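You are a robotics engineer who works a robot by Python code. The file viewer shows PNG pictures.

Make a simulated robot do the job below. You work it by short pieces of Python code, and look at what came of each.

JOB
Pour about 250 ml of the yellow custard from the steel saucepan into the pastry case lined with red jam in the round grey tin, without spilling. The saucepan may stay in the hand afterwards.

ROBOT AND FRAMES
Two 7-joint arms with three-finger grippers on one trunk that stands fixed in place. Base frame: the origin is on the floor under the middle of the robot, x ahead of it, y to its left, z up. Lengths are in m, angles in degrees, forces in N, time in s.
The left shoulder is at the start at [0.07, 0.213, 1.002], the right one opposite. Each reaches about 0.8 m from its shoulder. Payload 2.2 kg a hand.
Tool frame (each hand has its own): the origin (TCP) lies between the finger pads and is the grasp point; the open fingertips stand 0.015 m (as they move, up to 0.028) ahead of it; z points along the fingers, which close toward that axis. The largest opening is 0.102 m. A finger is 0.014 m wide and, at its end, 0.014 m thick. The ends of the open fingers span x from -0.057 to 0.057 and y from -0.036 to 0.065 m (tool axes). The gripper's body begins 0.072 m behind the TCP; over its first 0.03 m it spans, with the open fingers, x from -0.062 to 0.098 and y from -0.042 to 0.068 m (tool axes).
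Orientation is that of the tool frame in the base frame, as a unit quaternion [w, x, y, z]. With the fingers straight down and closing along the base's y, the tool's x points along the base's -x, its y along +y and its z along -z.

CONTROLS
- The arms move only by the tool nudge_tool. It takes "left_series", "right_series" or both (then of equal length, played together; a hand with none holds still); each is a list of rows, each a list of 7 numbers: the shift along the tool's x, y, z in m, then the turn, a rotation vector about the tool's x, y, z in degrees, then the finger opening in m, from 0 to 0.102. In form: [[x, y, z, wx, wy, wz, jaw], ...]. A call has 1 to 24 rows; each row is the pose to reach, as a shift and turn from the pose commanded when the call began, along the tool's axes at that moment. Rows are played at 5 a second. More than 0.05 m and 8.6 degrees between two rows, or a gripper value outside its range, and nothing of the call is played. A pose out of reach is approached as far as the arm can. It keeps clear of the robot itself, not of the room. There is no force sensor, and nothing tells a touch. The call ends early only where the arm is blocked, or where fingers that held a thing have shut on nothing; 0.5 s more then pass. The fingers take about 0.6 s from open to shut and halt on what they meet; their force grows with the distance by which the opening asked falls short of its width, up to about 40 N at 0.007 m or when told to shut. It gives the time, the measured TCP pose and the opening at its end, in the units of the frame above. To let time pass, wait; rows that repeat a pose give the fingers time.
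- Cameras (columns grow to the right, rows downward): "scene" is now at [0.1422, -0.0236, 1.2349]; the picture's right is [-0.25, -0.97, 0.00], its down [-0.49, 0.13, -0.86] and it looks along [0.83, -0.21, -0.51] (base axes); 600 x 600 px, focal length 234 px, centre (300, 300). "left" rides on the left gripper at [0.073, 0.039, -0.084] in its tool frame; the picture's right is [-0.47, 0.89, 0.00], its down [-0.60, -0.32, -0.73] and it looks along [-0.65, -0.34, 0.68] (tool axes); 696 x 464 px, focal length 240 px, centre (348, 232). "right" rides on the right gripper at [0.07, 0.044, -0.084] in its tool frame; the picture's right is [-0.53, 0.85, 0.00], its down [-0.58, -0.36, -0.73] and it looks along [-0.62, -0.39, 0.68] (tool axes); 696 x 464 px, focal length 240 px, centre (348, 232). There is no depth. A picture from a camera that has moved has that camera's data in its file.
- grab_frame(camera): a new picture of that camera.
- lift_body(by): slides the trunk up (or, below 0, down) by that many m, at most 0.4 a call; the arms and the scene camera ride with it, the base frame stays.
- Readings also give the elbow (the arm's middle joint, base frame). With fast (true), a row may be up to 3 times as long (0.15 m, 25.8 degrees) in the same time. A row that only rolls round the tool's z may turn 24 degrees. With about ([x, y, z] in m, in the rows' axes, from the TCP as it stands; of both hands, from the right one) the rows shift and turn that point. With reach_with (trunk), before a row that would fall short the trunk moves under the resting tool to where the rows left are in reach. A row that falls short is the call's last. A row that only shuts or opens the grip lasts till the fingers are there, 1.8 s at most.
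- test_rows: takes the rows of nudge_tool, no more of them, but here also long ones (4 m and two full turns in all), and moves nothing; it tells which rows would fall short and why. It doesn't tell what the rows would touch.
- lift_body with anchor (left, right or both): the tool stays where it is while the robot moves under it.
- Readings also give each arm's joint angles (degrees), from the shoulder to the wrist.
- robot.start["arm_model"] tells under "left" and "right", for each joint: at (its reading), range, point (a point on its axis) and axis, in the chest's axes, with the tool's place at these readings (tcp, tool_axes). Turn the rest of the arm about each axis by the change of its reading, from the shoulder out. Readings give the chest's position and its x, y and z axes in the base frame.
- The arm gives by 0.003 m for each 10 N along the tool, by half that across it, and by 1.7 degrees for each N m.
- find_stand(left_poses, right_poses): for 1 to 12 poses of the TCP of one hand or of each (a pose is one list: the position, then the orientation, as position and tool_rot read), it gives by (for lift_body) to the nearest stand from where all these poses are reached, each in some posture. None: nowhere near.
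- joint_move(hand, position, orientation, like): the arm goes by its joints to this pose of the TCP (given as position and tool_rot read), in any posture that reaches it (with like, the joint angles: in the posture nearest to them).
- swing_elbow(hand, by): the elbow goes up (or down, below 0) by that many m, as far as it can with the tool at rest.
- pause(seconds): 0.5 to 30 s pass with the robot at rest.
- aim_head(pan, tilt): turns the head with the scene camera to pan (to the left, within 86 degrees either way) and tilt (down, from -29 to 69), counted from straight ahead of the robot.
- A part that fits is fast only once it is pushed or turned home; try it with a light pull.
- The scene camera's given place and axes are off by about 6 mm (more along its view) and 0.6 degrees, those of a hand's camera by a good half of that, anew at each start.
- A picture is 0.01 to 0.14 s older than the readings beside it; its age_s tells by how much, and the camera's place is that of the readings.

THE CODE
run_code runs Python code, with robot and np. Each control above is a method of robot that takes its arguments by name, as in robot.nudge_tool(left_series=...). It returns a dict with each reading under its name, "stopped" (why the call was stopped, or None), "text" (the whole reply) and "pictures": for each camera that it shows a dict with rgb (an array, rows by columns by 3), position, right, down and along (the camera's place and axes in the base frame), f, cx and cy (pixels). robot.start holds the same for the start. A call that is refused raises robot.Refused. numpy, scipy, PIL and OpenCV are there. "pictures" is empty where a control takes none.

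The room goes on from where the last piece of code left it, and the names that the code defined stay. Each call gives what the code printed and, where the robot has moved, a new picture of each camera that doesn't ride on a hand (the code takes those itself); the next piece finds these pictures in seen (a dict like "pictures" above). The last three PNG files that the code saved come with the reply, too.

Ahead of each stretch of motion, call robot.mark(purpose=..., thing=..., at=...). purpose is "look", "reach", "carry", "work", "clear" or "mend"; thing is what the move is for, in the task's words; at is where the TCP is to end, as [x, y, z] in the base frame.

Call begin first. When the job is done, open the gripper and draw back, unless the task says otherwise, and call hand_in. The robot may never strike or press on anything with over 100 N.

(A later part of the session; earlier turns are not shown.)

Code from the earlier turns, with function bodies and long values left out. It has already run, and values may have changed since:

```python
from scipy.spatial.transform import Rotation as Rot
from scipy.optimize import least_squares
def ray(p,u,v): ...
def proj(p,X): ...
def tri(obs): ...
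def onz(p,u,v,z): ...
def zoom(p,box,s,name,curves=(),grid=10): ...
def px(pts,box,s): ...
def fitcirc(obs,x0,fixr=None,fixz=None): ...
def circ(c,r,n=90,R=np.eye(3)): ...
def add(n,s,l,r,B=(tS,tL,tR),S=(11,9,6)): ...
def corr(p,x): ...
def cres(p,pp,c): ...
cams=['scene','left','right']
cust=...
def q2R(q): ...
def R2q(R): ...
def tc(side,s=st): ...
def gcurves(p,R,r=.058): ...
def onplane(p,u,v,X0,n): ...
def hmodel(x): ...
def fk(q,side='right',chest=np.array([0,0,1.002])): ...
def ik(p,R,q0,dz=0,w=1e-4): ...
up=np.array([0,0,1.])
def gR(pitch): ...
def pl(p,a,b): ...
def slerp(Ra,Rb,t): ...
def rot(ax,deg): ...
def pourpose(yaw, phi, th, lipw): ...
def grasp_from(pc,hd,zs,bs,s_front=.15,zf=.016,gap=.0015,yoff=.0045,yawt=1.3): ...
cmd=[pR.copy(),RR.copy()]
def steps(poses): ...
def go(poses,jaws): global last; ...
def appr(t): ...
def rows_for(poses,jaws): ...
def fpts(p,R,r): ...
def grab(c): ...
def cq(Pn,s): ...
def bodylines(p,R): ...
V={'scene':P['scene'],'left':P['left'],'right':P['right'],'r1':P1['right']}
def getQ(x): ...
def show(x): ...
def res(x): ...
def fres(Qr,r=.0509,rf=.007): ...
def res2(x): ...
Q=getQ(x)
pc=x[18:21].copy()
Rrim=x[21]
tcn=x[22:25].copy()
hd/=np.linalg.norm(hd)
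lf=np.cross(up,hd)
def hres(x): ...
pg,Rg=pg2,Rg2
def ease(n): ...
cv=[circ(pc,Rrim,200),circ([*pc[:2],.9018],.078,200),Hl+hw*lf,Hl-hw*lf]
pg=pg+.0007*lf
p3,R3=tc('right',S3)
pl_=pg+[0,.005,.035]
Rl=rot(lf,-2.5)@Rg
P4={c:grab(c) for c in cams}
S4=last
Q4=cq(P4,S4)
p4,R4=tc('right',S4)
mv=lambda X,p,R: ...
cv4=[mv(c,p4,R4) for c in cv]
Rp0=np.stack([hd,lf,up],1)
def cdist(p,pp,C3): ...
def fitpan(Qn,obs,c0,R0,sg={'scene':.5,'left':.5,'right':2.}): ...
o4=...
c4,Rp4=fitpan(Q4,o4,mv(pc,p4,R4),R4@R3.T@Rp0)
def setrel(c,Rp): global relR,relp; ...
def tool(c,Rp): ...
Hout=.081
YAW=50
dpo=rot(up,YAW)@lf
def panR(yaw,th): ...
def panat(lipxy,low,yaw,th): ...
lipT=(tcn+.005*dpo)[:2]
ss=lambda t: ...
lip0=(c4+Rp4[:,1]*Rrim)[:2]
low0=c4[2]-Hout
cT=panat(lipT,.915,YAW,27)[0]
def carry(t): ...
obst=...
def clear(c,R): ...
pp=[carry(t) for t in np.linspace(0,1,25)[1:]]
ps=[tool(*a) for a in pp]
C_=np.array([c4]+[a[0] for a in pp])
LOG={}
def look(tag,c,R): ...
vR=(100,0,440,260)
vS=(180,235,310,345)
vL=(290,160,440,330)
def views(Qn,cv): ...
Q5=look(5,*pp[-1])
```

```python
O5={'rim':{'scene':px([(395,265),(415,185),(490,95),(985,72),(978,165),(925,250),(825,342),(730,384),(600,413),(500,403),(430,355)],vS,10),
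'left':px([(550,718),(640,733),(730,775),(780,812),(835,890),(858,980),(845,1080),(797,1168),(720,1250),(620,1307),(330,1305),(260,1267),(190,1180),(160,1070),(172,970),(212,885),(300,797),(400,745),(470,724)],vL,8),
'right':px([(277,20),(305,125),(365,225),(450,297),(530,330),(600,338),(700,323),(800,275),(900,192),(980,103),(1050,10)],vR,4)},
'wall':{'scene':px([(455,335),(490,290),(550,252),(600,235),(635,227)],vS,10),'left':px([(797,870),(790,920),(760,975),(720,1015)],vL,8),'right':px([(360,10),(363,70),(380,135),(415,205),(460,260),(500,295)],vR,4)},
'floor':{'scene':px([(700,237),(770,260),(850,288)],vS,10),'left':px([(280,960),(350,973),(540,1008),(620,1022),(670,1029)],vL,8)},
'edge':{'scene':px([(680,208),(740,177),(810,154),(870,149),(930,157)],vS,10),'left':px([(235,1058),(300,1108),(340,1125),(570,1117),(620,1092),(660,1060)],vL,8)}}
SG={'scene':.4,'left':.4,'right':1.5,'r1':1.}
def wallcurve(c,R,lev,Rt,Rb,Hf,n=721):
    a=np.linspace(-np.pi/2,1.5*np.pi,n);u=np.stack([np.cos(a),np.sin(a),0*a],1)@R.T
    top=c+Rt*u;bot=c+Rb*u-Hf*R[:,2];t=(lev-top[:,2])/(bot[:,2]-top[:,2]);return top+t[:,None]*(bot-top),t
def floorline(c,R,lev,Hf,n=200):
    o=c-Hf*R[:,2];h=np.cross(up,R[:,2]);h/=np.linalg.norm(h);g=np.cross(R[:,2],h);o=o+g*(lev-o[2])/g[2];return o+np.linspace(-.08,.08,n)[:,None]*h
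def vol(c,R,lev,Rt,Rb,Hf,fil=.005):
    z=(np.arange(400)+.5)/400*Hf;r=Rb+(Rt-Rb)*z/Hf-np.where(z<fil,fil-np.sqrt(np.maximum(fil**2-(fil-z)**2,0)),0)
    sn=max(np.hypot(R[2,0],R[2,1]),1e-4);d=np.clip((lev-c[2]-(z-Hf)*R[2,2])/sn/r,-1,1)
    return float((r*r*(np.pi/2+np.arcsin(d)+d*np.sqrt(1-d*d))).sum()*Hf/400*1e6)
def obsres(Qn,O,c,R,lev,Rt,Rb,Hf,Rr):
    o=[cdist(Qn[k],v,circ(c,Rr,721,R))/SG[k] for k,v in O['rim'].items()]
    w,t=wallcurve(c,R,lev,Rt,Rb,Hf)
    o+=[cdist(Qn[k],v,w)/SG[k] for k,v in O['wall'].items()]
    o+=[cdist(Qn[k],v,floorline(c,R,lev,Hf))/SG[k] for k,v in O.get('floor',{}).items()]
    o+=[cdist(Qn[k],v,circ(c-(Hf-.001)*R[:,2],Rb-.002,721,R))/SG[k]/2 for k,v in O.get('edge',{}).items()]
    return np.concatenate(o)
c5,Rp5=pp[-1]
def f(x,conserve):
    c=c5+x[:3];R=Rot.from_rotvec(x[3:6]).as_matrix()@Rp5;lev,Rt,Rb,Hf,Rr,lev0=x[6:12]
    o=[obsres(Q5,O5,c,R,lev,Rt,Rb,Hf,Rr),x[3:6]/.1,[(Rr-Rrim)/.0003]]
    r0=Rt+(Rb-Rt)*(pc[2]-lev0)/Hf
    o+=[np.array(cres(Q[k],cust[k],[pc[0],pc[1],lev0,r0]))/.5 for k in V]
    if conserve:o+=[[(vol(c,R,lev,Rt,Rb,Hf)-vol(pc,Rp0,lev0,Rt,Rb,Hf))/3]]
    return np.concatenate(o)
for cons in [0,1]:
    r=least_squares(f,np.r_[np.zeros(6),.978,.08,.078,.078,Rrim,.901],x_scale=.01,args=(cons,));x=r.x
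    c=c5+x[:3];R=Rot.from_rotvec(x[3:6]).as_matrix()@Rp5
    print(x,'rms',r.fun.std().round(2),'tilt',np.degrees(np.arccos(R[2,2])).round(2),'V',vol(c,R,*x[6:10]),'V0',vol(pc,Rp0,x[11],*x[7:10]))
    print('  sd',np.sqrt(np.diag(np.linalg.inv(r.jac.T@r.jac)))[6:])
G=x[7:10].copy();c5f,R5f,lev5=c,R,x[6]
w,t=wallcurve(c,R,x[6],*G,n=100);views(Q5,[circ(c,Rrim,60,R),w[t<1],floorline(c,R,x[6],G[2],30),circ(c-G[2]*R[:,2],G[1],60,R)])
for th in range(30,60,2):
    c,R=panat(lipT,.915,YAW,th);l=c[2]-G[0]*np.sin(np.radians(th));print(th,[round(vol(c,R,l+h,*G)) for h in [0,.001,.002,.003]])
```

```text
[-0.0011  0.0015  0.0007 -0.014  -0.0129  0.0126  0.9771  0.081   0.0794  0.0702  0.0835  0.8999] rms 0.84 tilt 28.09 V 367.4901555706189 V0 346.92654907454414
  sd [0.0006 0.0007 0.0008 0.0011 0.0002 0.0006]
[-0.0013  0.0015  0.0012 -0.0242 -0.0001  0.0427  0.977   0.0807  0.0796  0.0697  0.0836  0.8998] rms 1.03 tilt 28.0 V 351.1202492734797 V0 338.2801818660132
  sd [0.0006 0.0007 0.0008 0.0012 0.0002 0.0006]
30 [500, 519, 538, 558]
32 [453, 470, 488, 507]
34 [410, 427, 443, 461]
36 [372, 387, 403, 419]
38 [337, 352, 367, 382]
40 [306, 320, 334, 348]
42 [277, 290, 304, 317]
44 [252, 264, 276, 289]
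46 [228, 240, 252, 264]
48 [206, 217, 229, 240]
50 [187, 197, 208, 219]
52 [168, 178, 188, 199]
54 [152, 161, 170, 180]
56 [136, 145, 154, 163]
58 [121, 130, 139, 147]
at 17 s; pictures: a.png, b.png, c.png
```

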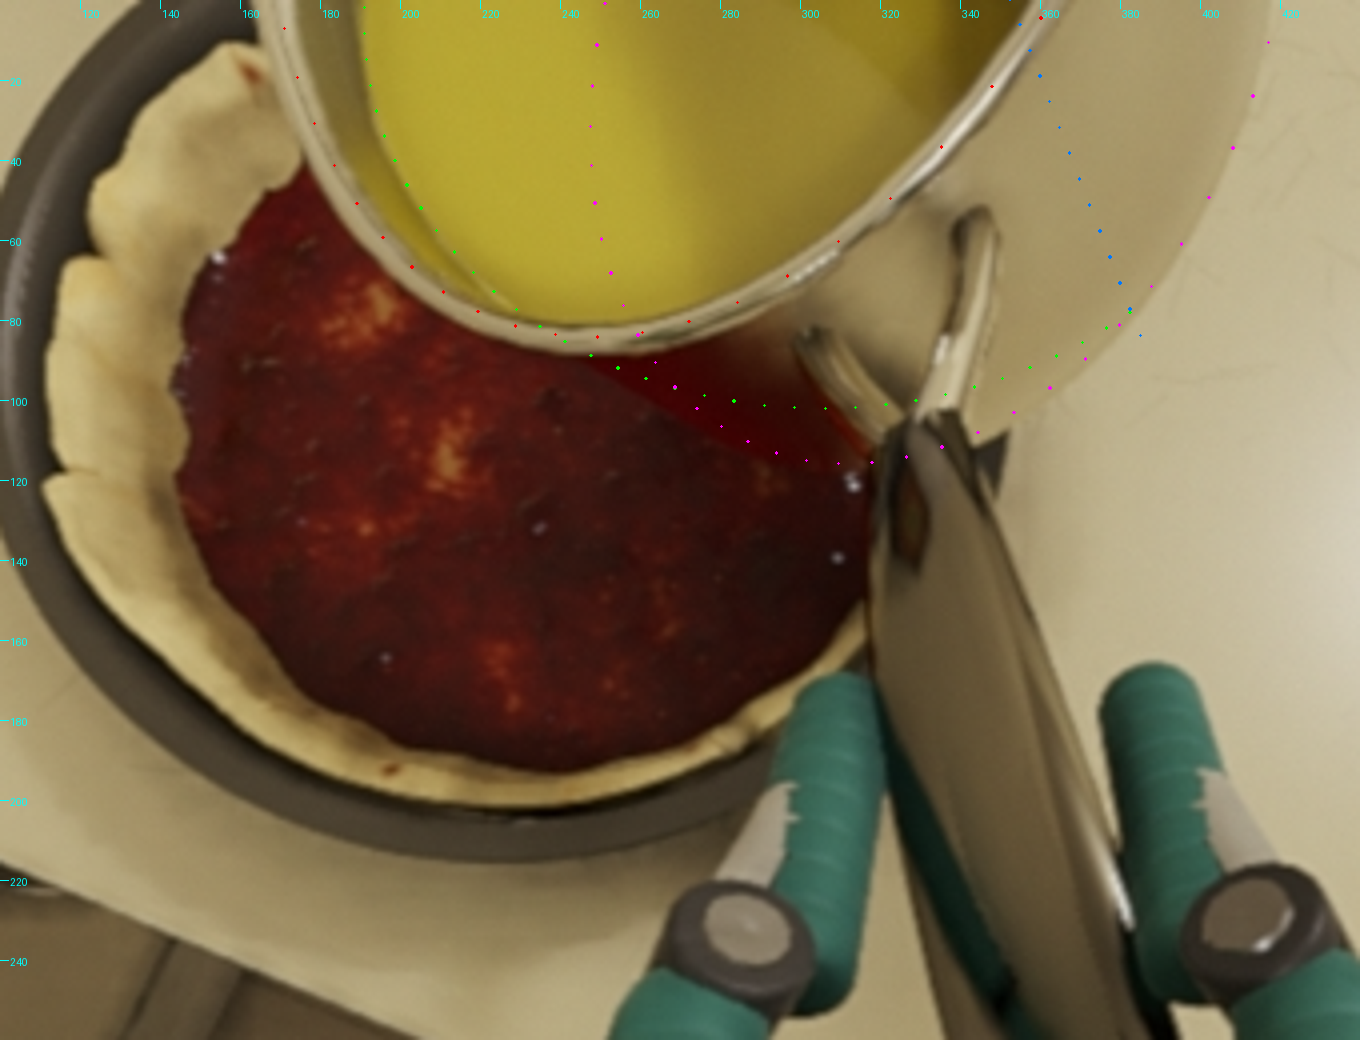

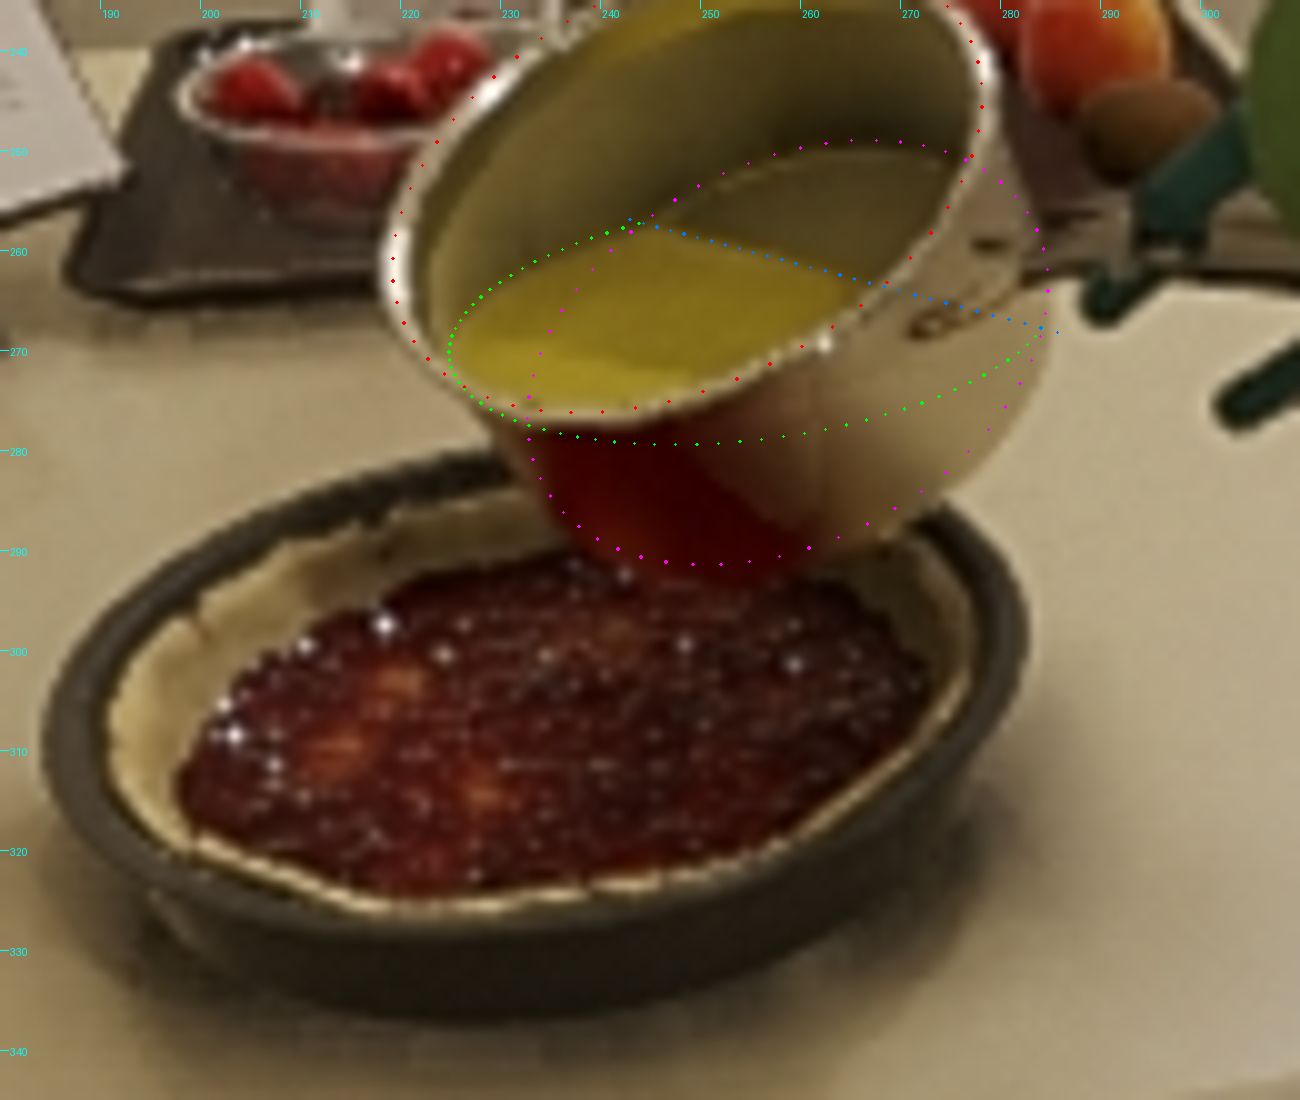

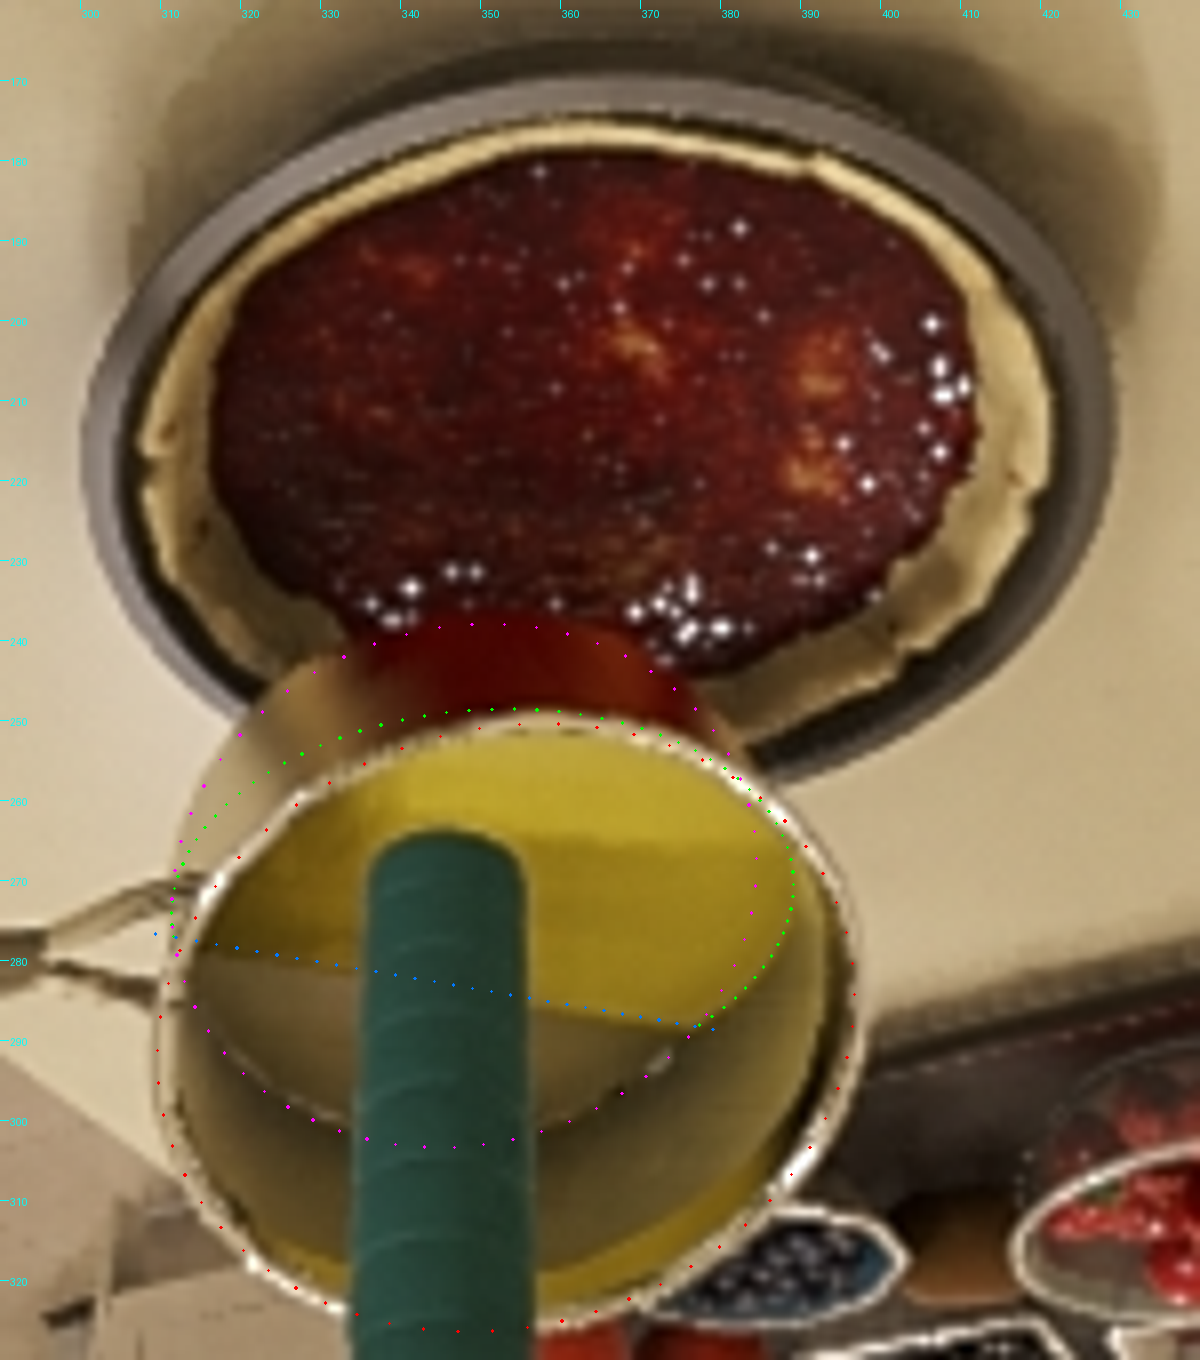

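```python
r=least_squares(f,np.r_[np.zeros(6),.978,.08,.078,.078,Rrim,.901],x_scale=.01,args=(0,));x=r.x
w_=x[3:6]-Rp5[:,2]*(x[3:6]@Rp5[:,2]);c5f=c5+x[:3];R5f=Rot.from_rotvec(w_).as_matrix()@Rp5;print(np.degrees(Rp5.T@w_))
setrel(c5f,R5f)
def tiltpath(c0,R0,th1,n,prof=None):
    th0=np.degrees(np.arccos(R0[2,2]));cn,Rn=panat(lipT,.915,YAW,th0);out=[]
    for u in (ease(n) if prof is None else prof):
        c,R=panat(lipT,.915,YAW,th0+(th1-th0)*u);out.append((c+(c0-cn)*(1-u),slerp(R0@Rn.T,np.eye(3),u)@R))
    return out
pp=tiltpath(c5f,R5f,35,6);ps=[tool(*a) for a in pp];print(steps(ps))
robot.mark(purpose='work',thing='yellow custard into the pastry case',at=tool(*panat(lipT,.915,YAW,61))[0].tolist())
go(ps,0)
vS=(180,225,310,345)
Q6=look(6,*pp[-1])
```

```text
[-1.0903 -0.3135 -0.    ]
(np.float64(0.0016329770050310293), np.float64(1.6651536208519493))
t 19.9 stopped None pos [ 0.6171 -0.146   1.0421] err [ 0.0003 -0.0027  0.001 ] [-0.04  0.34  0.23] jaw 0.0304 q [133.3, 41.1, -116.6, 99.9, -96.7, 48.6, 5.7] elbow [0.2536, -0.3906, 1.1597]
at 20 s; pictures: scene, a.png, b.png, c.png
```

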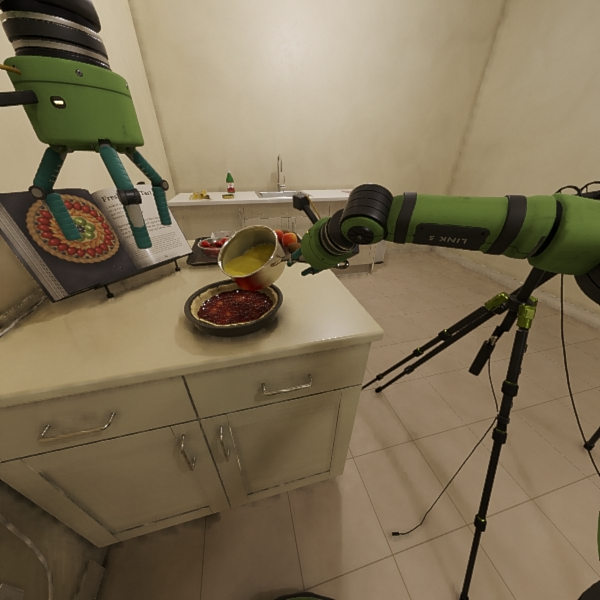

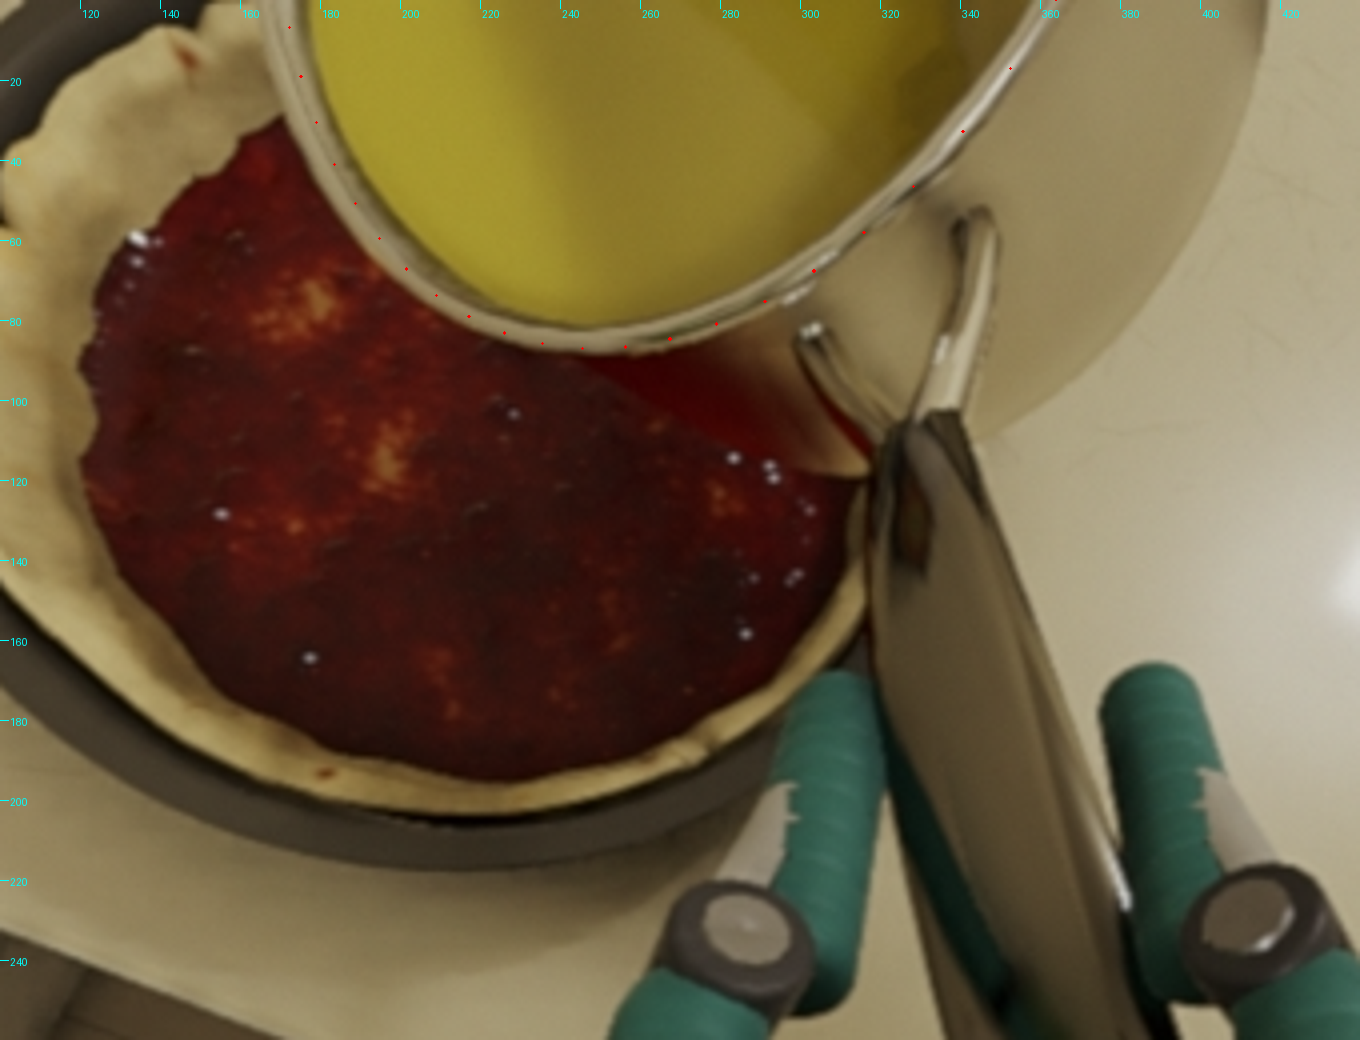

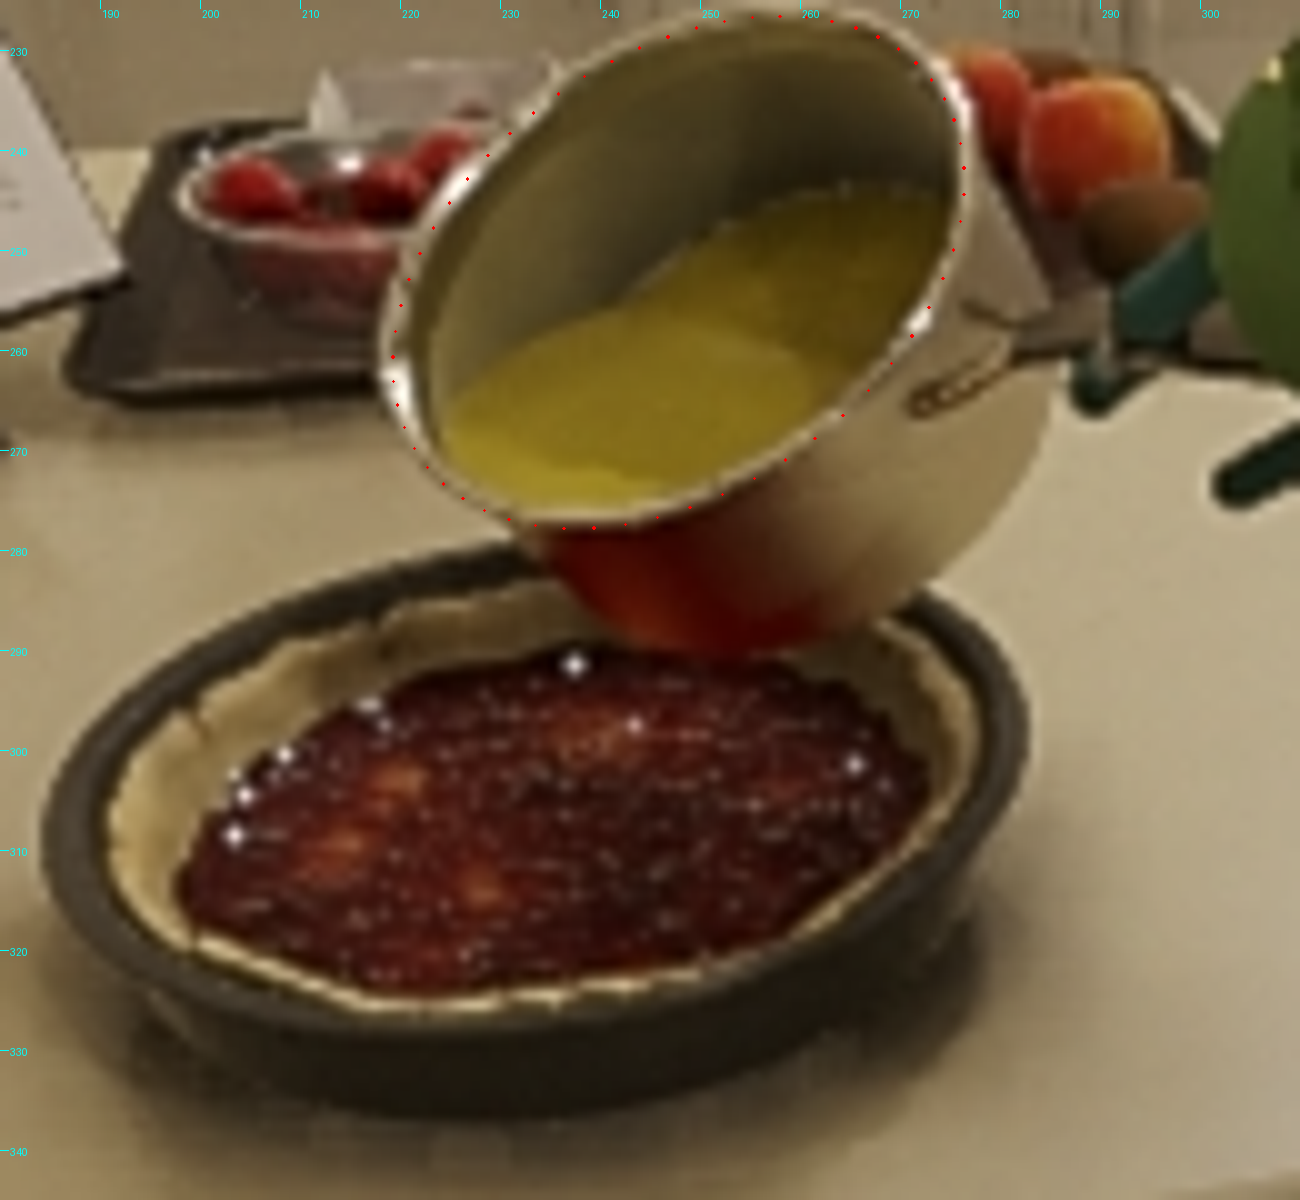

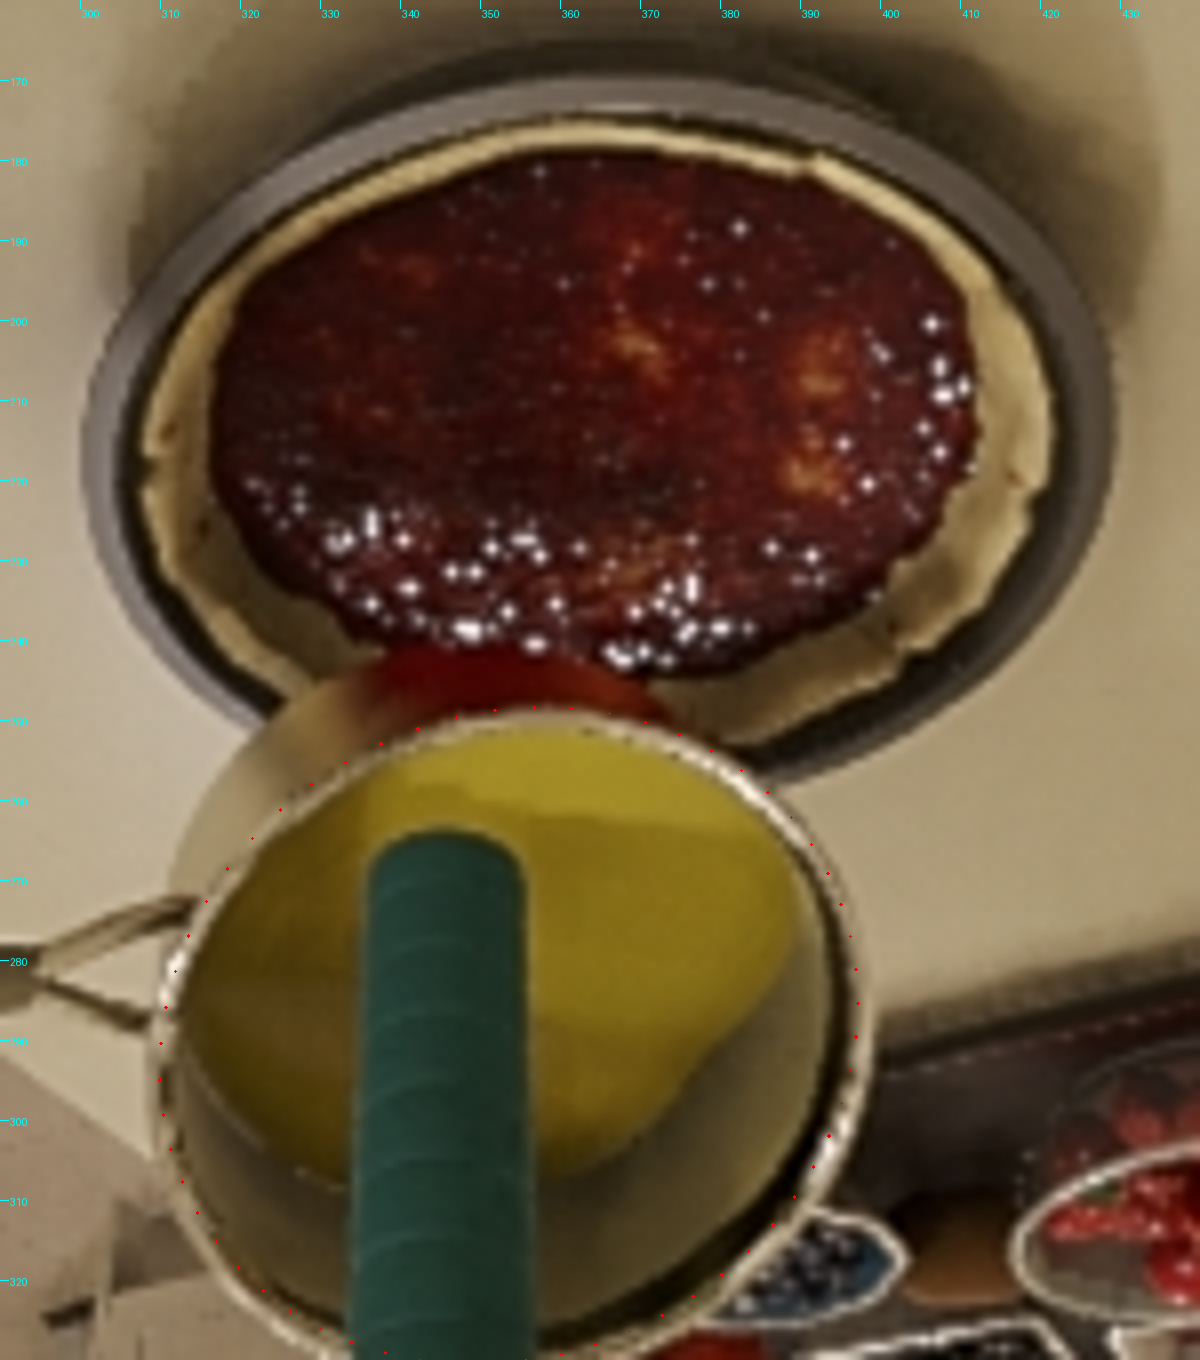

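```python
O6={'rim':{'scene':px([(395,385),(398,290),(455,188),(560,90),(660,38),(770,15),(860,27),(930,70),(960,110),(962,210),(920,320),(840,410),(740,478),(640,514),(550,516),(470,490)],vS,10),
'left':px([(550,716),(640,731),(730,775),(785,825),(840,910),(864,1020),(836,1135),(790,1225),(720,1297),(640,1343),(300,1335),(240,1280),(180,1180),(158,1070),(172,968),(225,870),(300,797),(400,743),(470,722)],vL,8),
'right':px([(277,20),(305,125),(365,225),(450,299),(530,332),(600,340),(700,325),(800,277),(900,194),(980,103),(1050,10)],vR,4)},
'wall':{'scene':px([(445,412),(480,373),(530,340),(590,315)],vS,10),'left':px([(793,880),(793,930),(775,975),(745,1012)],vL,8),'right':px([(309,10),(320,65),(345,130),(385,200),(440,262),(500,305)],vR,4)},
'edge':{'scene':px([(650,272),(710,226),(780,196),(845,185),(915,190)],vS,10),'left':px([(200,1080),(258,1140),(310,1174),(570,1178),(630,1143),(680,1090)],vL,8)}}
FR={5:(Q5,O5,c5f,R5f),6:(Q6,O6,*LOG[6][3:])}
def unpack(x,i,k):
    y=x[5+12*i:17+12*i];Qn,O,c0,R0=FR[k];Qn=dict(Qn);Qn['right']=corr(Qn['right'],y[6:12])
    return Qn,O,c0+y[:3],R0@Rot.from_rotvec([y[3],y[4],0]).as_matrix(),y[5],y
def gfit(same,use0=True,x0=None):
    def F(x):
        Rt,Rb,Hf,Rr,lev0=x[:5];o=[[(Rr-Rrim)/.0004]];Vs={}
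        for i,k in enumerate(FR):
            Qn,O,c,R,lev,y=unpack(x,i,k);Vs[k]=vol(c,R,lev,Rt,Rb,Hf)
            o+=[obsres(Qn,O,c,R,lev,Rt,Rb,Hf,Rr),y[:3]/.005,y[3:5]/.015,y[6:9]/.0015,y[9:12]/.004]
            if i:o+=[(y[3:5]-x[8:10])/.006]
        r0=Rt+(Rb-Rt)*(pc[2]-lev0)/Hf
        o+=[np.array(cres(Q[k],cust[k],[pc[0],pc[1],lev0,r0]))/.7 for k in V]
        o+=[[(Vs[k]-Vs[5])/3 for k in same]]
        if use0:o+=[[(vol(pc,Rp0,lev0,Rt,Rb,Hf)-Vs[5])/10]]
        return np.concatenate(o)
    x0=np.r_[.081,.0794,.0702,Rrim,.9]
    for k in FR:x0=np.r_[x0,np.zeros(5),(.977 if k==5 else FR[k][2][2]+.081*FR[k][3][2,1]),np.zeros(6)]
    def J(x): 
        return np.stack([(F(x+e*2e-4)-F(x-e*2e-4))/4e-4 for e in np.eye(len(x))],1)
    r=least_squares(F,x0,jac=J,x_scale=.01,max_nfev=8);x=r.x;print('geom',x[:5],'rms',r.fun.std().round(2),'V0',round(vol(pc,Rp0,x[4],*x[:3])))
    out={}
    for i,k in enumerate(FR):
        Qn,O,c,R,lev,y=unpack(x,i,k);th=np.arccos(R[2,2]);out[k]=(c,R,lev,Qn)
        print(k,'tilt',np.degrees(th).round(2),'head mm',round(1000*(lev-c[2]+x[0]*np.sin(th)),1),'V',round(vol(c,R,lev,*x[:3])),y[:3])
    return x[:3],out
gfit([],False);G,fits=gfit([6])
for th in range(34,70,2):
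    c,R=panat(lipT,.915,YAW,th);l=c[2]-G[0]*np.sin(np.radians(th));print(th,[round(vol(c,R,l+h,*G)) for h in [0,.001,.002,.003,.005]],round(clear(c,R),3))
```

```text
geom [0.0803 0.0805 0.0702 0.0837 0.8993] rms 0.73 V0 340
5 tilt 27.93 head mm -10.9 V 373 [ 0.0012 -0.0006 -0.0008]
6 tilt 34.73 head mm -2.4 V 372 [ 0.0009 -0.0007  0.0022]
geom [0.0804 0.0809 0.0715 0.0836 0.8993] rms 0.74 V0 371
5 tilt 28.06 head mm -11.4 V 383 [ 0.0009 -0.0005 -0.0006]
6 tilt 34.84 head mm -2.8 V 384 [ 0.0007 -0.0007  0.0023]
34 [446, 464, 481, 499, 535] 0.023
36 [406, 422, 438, 455, 489] 0.023
38 [369, 384, 400, 415, 448] 0.023
40 [335, 350, 364, 379, 410] 0.023
42 [305, 318, 332, 346, 375] 0.022
44 [277, 290, 303, 317, 344] 0.022
46 [252, 264, 276, 289, 315] 0.023
48 [229, 240, 252, 264, 289] 0.023
50 [207, 218, 229, 241, 264] 0.023
52 [188, 198, 209, 219, 242] 0.022
54 [169, 179, 189, 200, 221] 0.022
56 [152, 162, 171, 181, 202] 0.022
58 [137, 146, 155, 164, 184] 0.023
60 [122, 131, 139, 148, 167] 0.023
62 [109, 117, 125, 133, 151] 0.023
64 [96, 104, 111, 120, 136] 0.022
66 [84, 91, 99, 107, 123] 0.022
68 [73, 80, 87, 94, 110] 0.022
at 20 s; pictures: none, as the robot has not moved
```

```python
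c6,R6=LOG[6][3:]
u=np.cumsum(np.r_[.5,np.linspace(.85,1.15,22),.6]);u/=u[-1]
pp=tiltpath(c6,R6,50,24,u);ps=[tool(*a) for a in pp]
go(ps,0)
vS=(180,215,310,345);vL=(290,160,440,345);vR=(30,0,430,260)
Q7=look(7,*pp[-1])
```

```text
t 25.2 stopped None pos [ 0.6049 -0.1318  1.0394] err [ 0.     -0.0011  0.0001] [ 0.27 -0.    0.18] jaw 0.0304 q [134.8, 39.1, -118.9, 110.1, -118.1, 53.1, 18.6] elbow [0.2589, -0.3839, 1.1672]
at 25 s; pictures: scene, a.png, b.png, c.png
```

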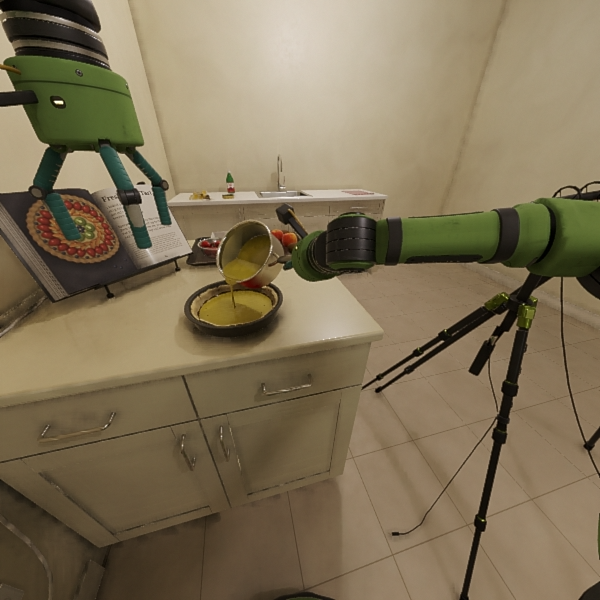

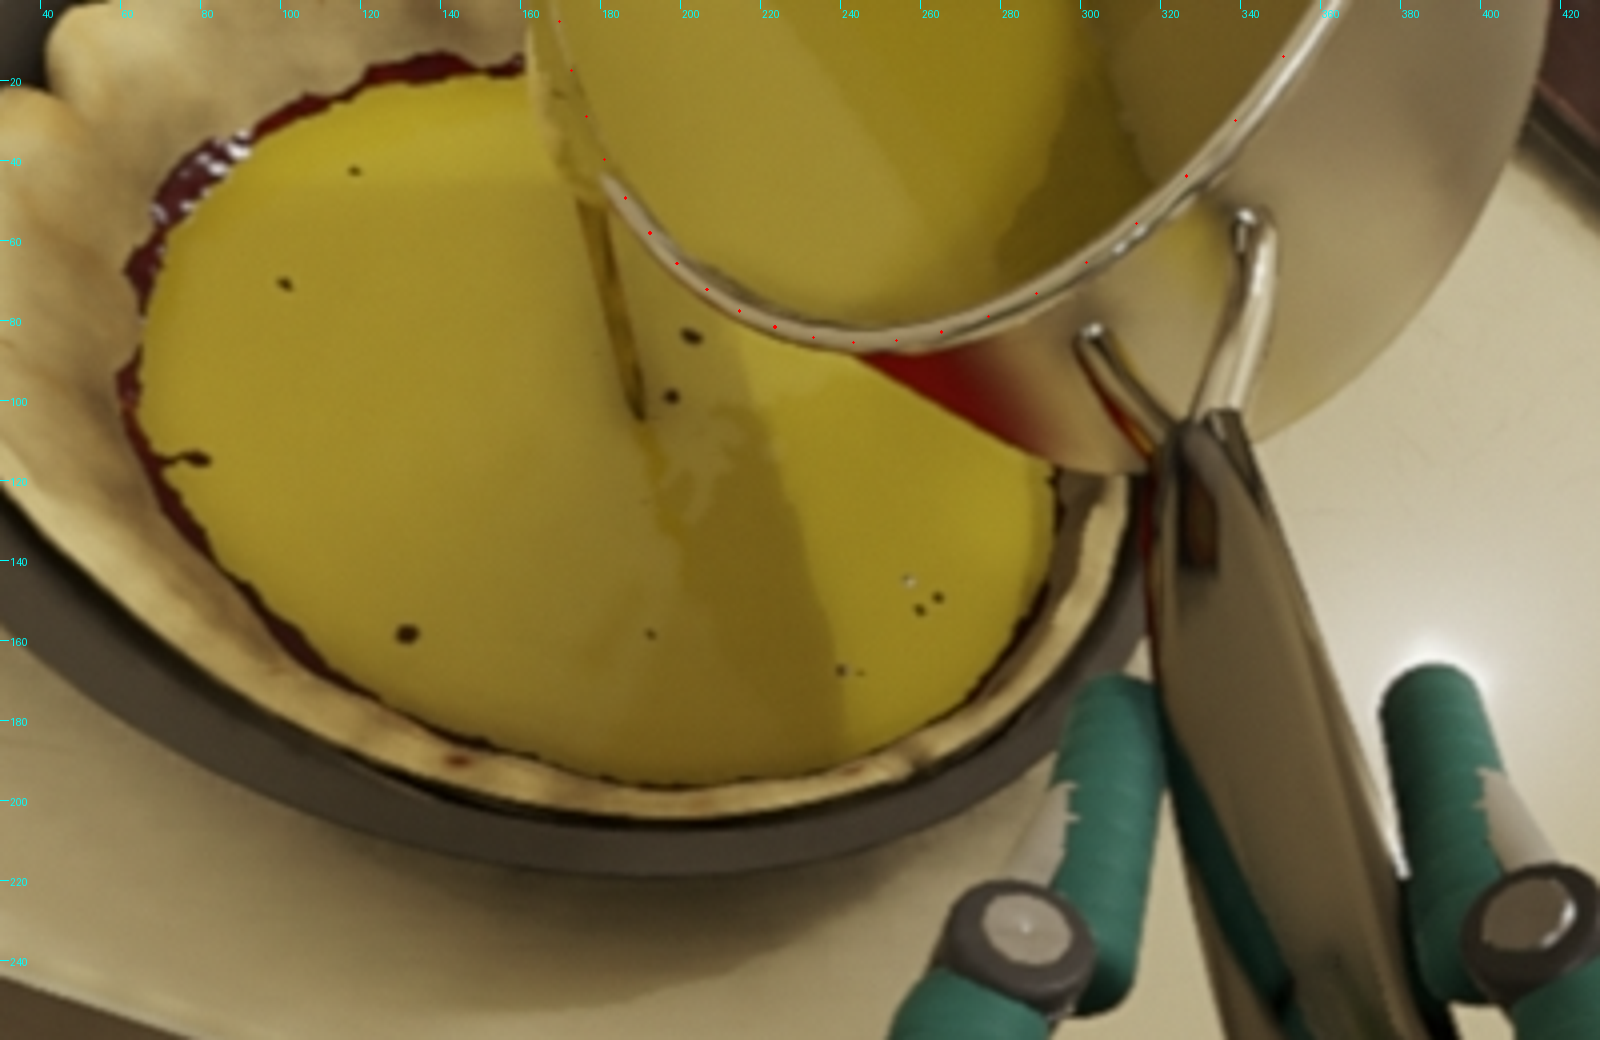

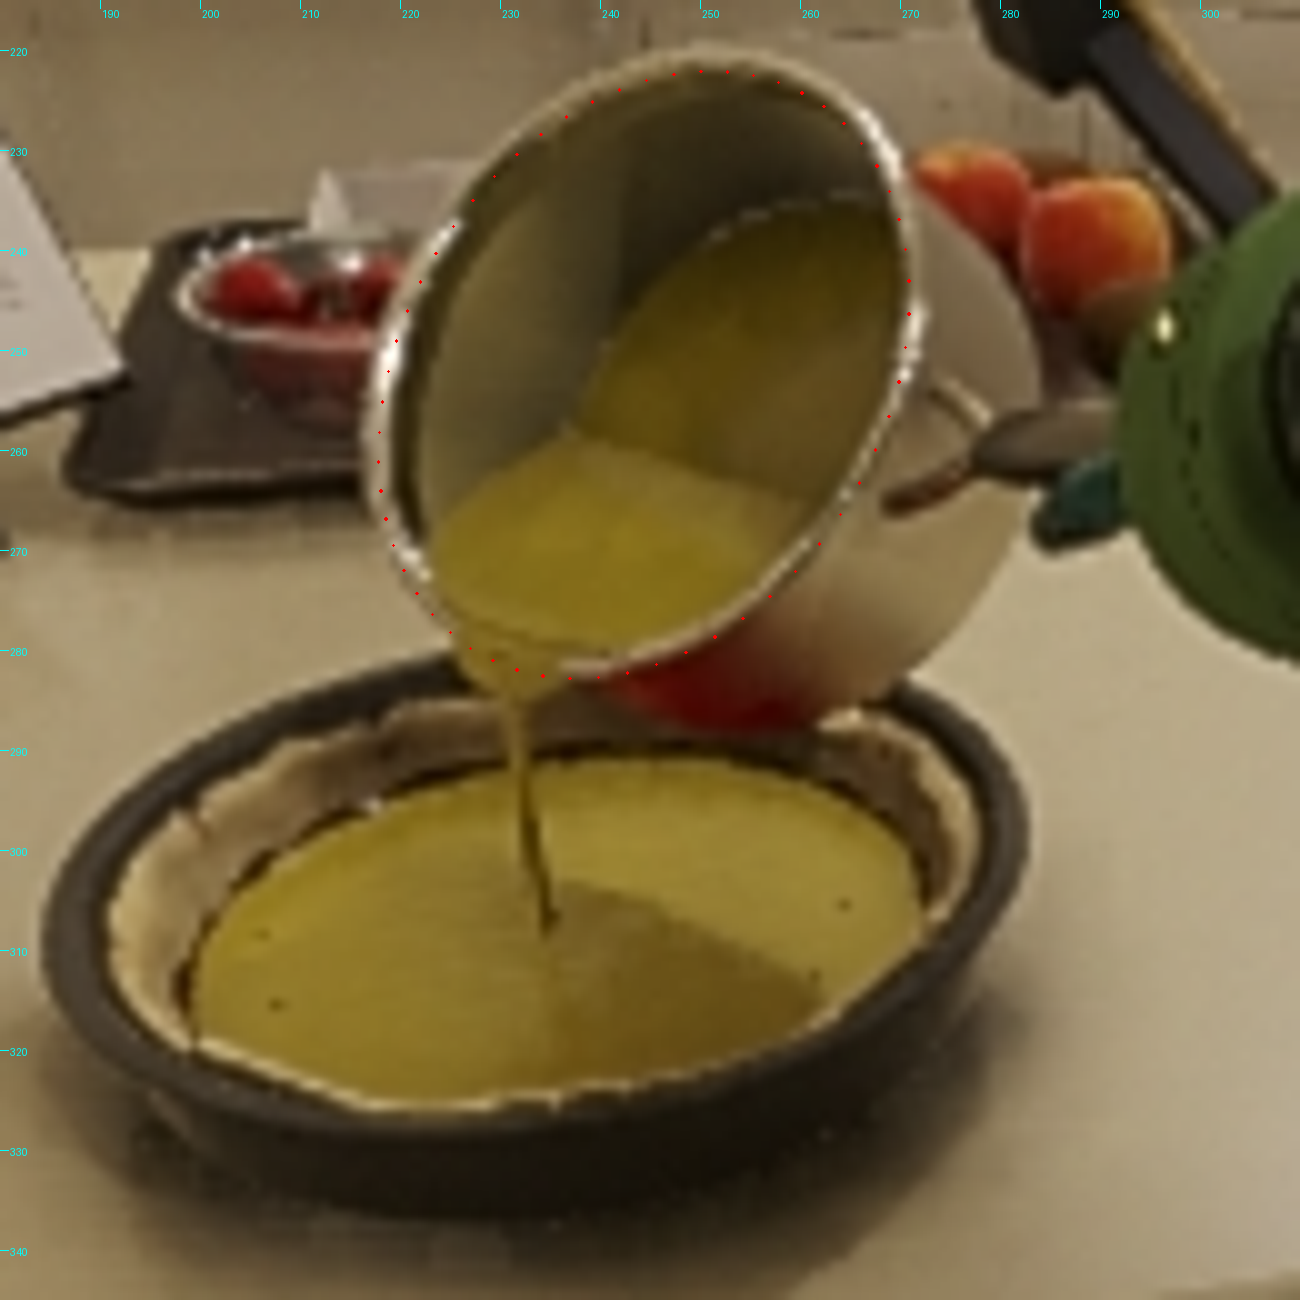

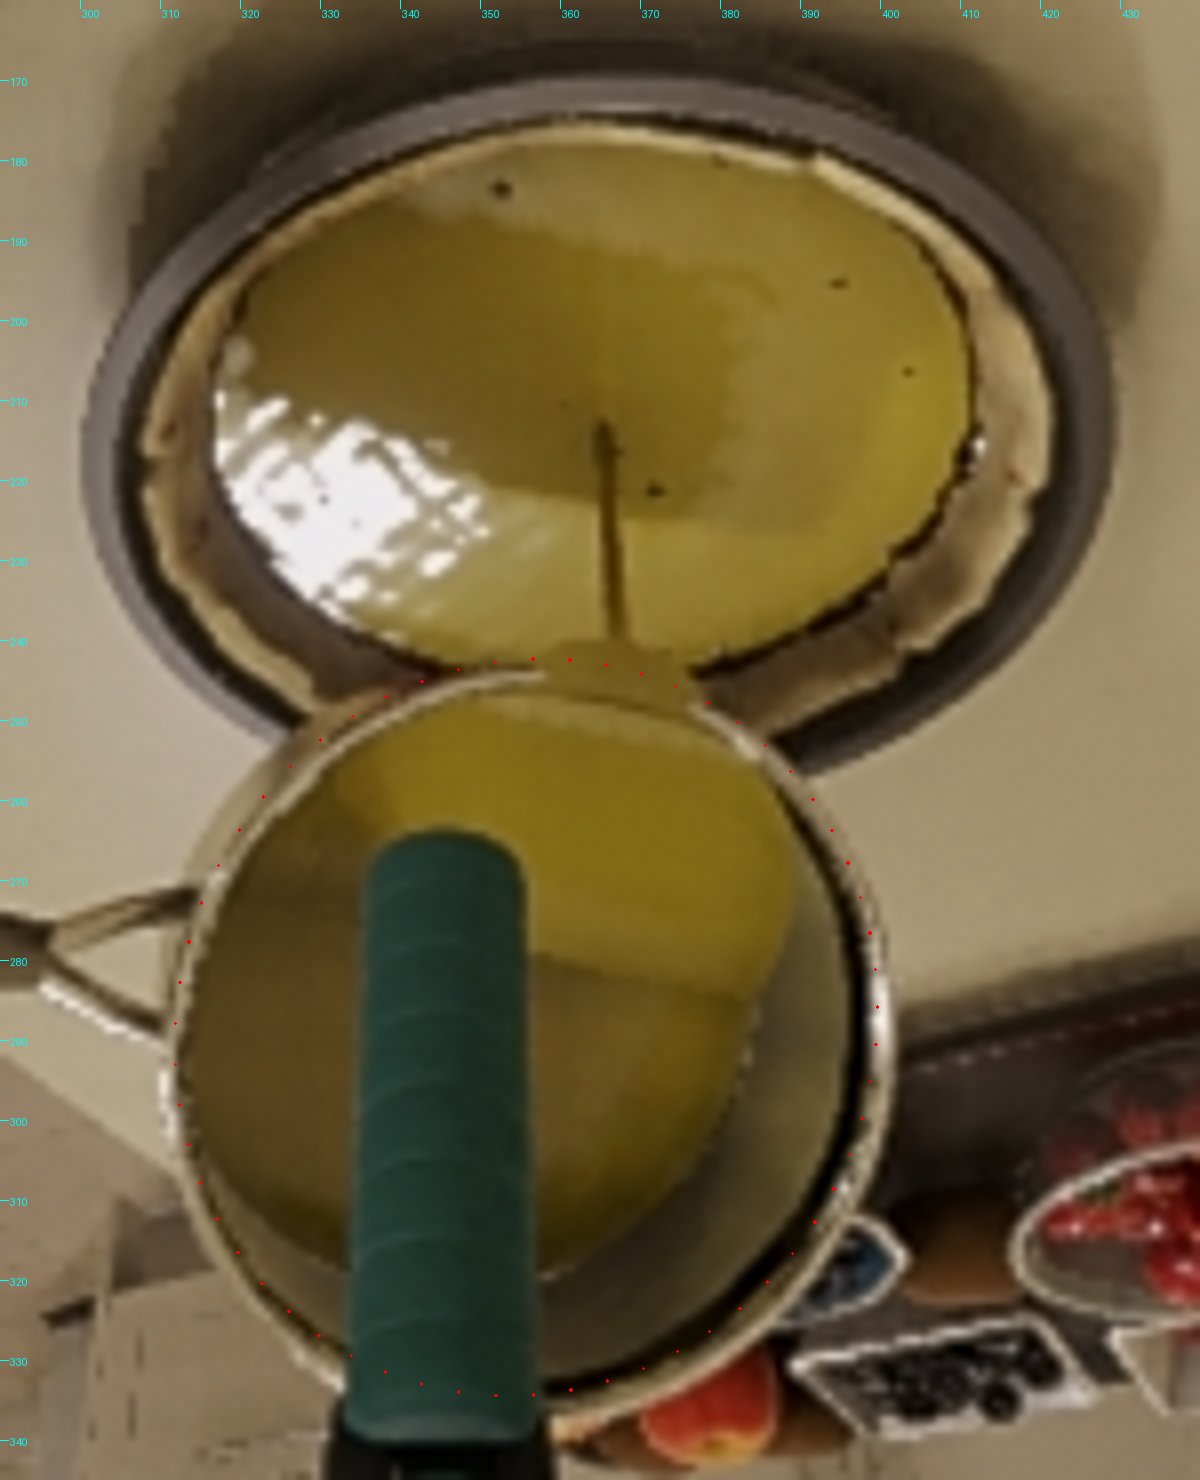

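```python
rimR=O6['rim']['right']
O7={'rim':{'scene':px([(375,440),(388,360),(445,228),(510,135),(610,75),(720,56),(810,82),(875,135),(905,210),(914,320),(903,375),(850,490),(790,573),(700,640),(590,668),(415,565)],vS,10),
'left':px([(530,676),(450,690),(370,730),(280,800),(205,910),(172,1040),(168,1110),(195,1200),(250,1300),(310,1368),(620,1400),(720,1345),(800,1262),(845,1190),(878,1080),(878,990),(855,890),(810,805),(748,745),(705,715)],vL,8),'right':rimR},
'wall':{'scene':px([(440,520),(470,480),(520,452),(550,438)],vS,10),'left':px([(783,810),(795,865),(785,925),(765,975)],vL,8)},
'floor':{'scene':px([(610,443),(680,462),(750,483)],vS,10),'left':px([(550,957),(620,975),(690,990),(730,998)],vL,8)},
'edge':{'scene':px([(600,358),(660,283),(720,235),(790,204),(845,195)],vS,10),'left':px([(748,1055),(725,1115),(680,1180),(610,1245),(550,1277),(340,1272),(270,1235)],vL,8)}}
FR[7]=(Q7,O7,*LOG[7][3:])
G,fits=gfit([6])
c,R,lev,_=fits[7]
Pn={k:grab(k) for k in cams};Q8=cq(Pn,last);print(robot.grab_frame(camera='scene')['text'][:80])
w,t=wallcurve(c,R,lev,*G,n=100);views(Q8,[circ(c,Rrim,60,R),w[t<1],floorline(c,R,lev,G[2],30)])
```

```text
geom [0.0805 0.0808 0.0708 0.0837 0.8993] rms 0.78 V0 361
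5 tilt 27.96 head mm -11.2 V 378 [ 0.0012 -0.0006 -0.0008]
6 tilt 34.74 head mm -2.6 V 378 [ 0.0009 -0.0007  0.0022]
7 tilt 49.92 head mm 8.2 V 298 [ 0.0017 -0.0012  0.004 ]
taken
at 25 s; pictures: a.png, b.png, c.png
```

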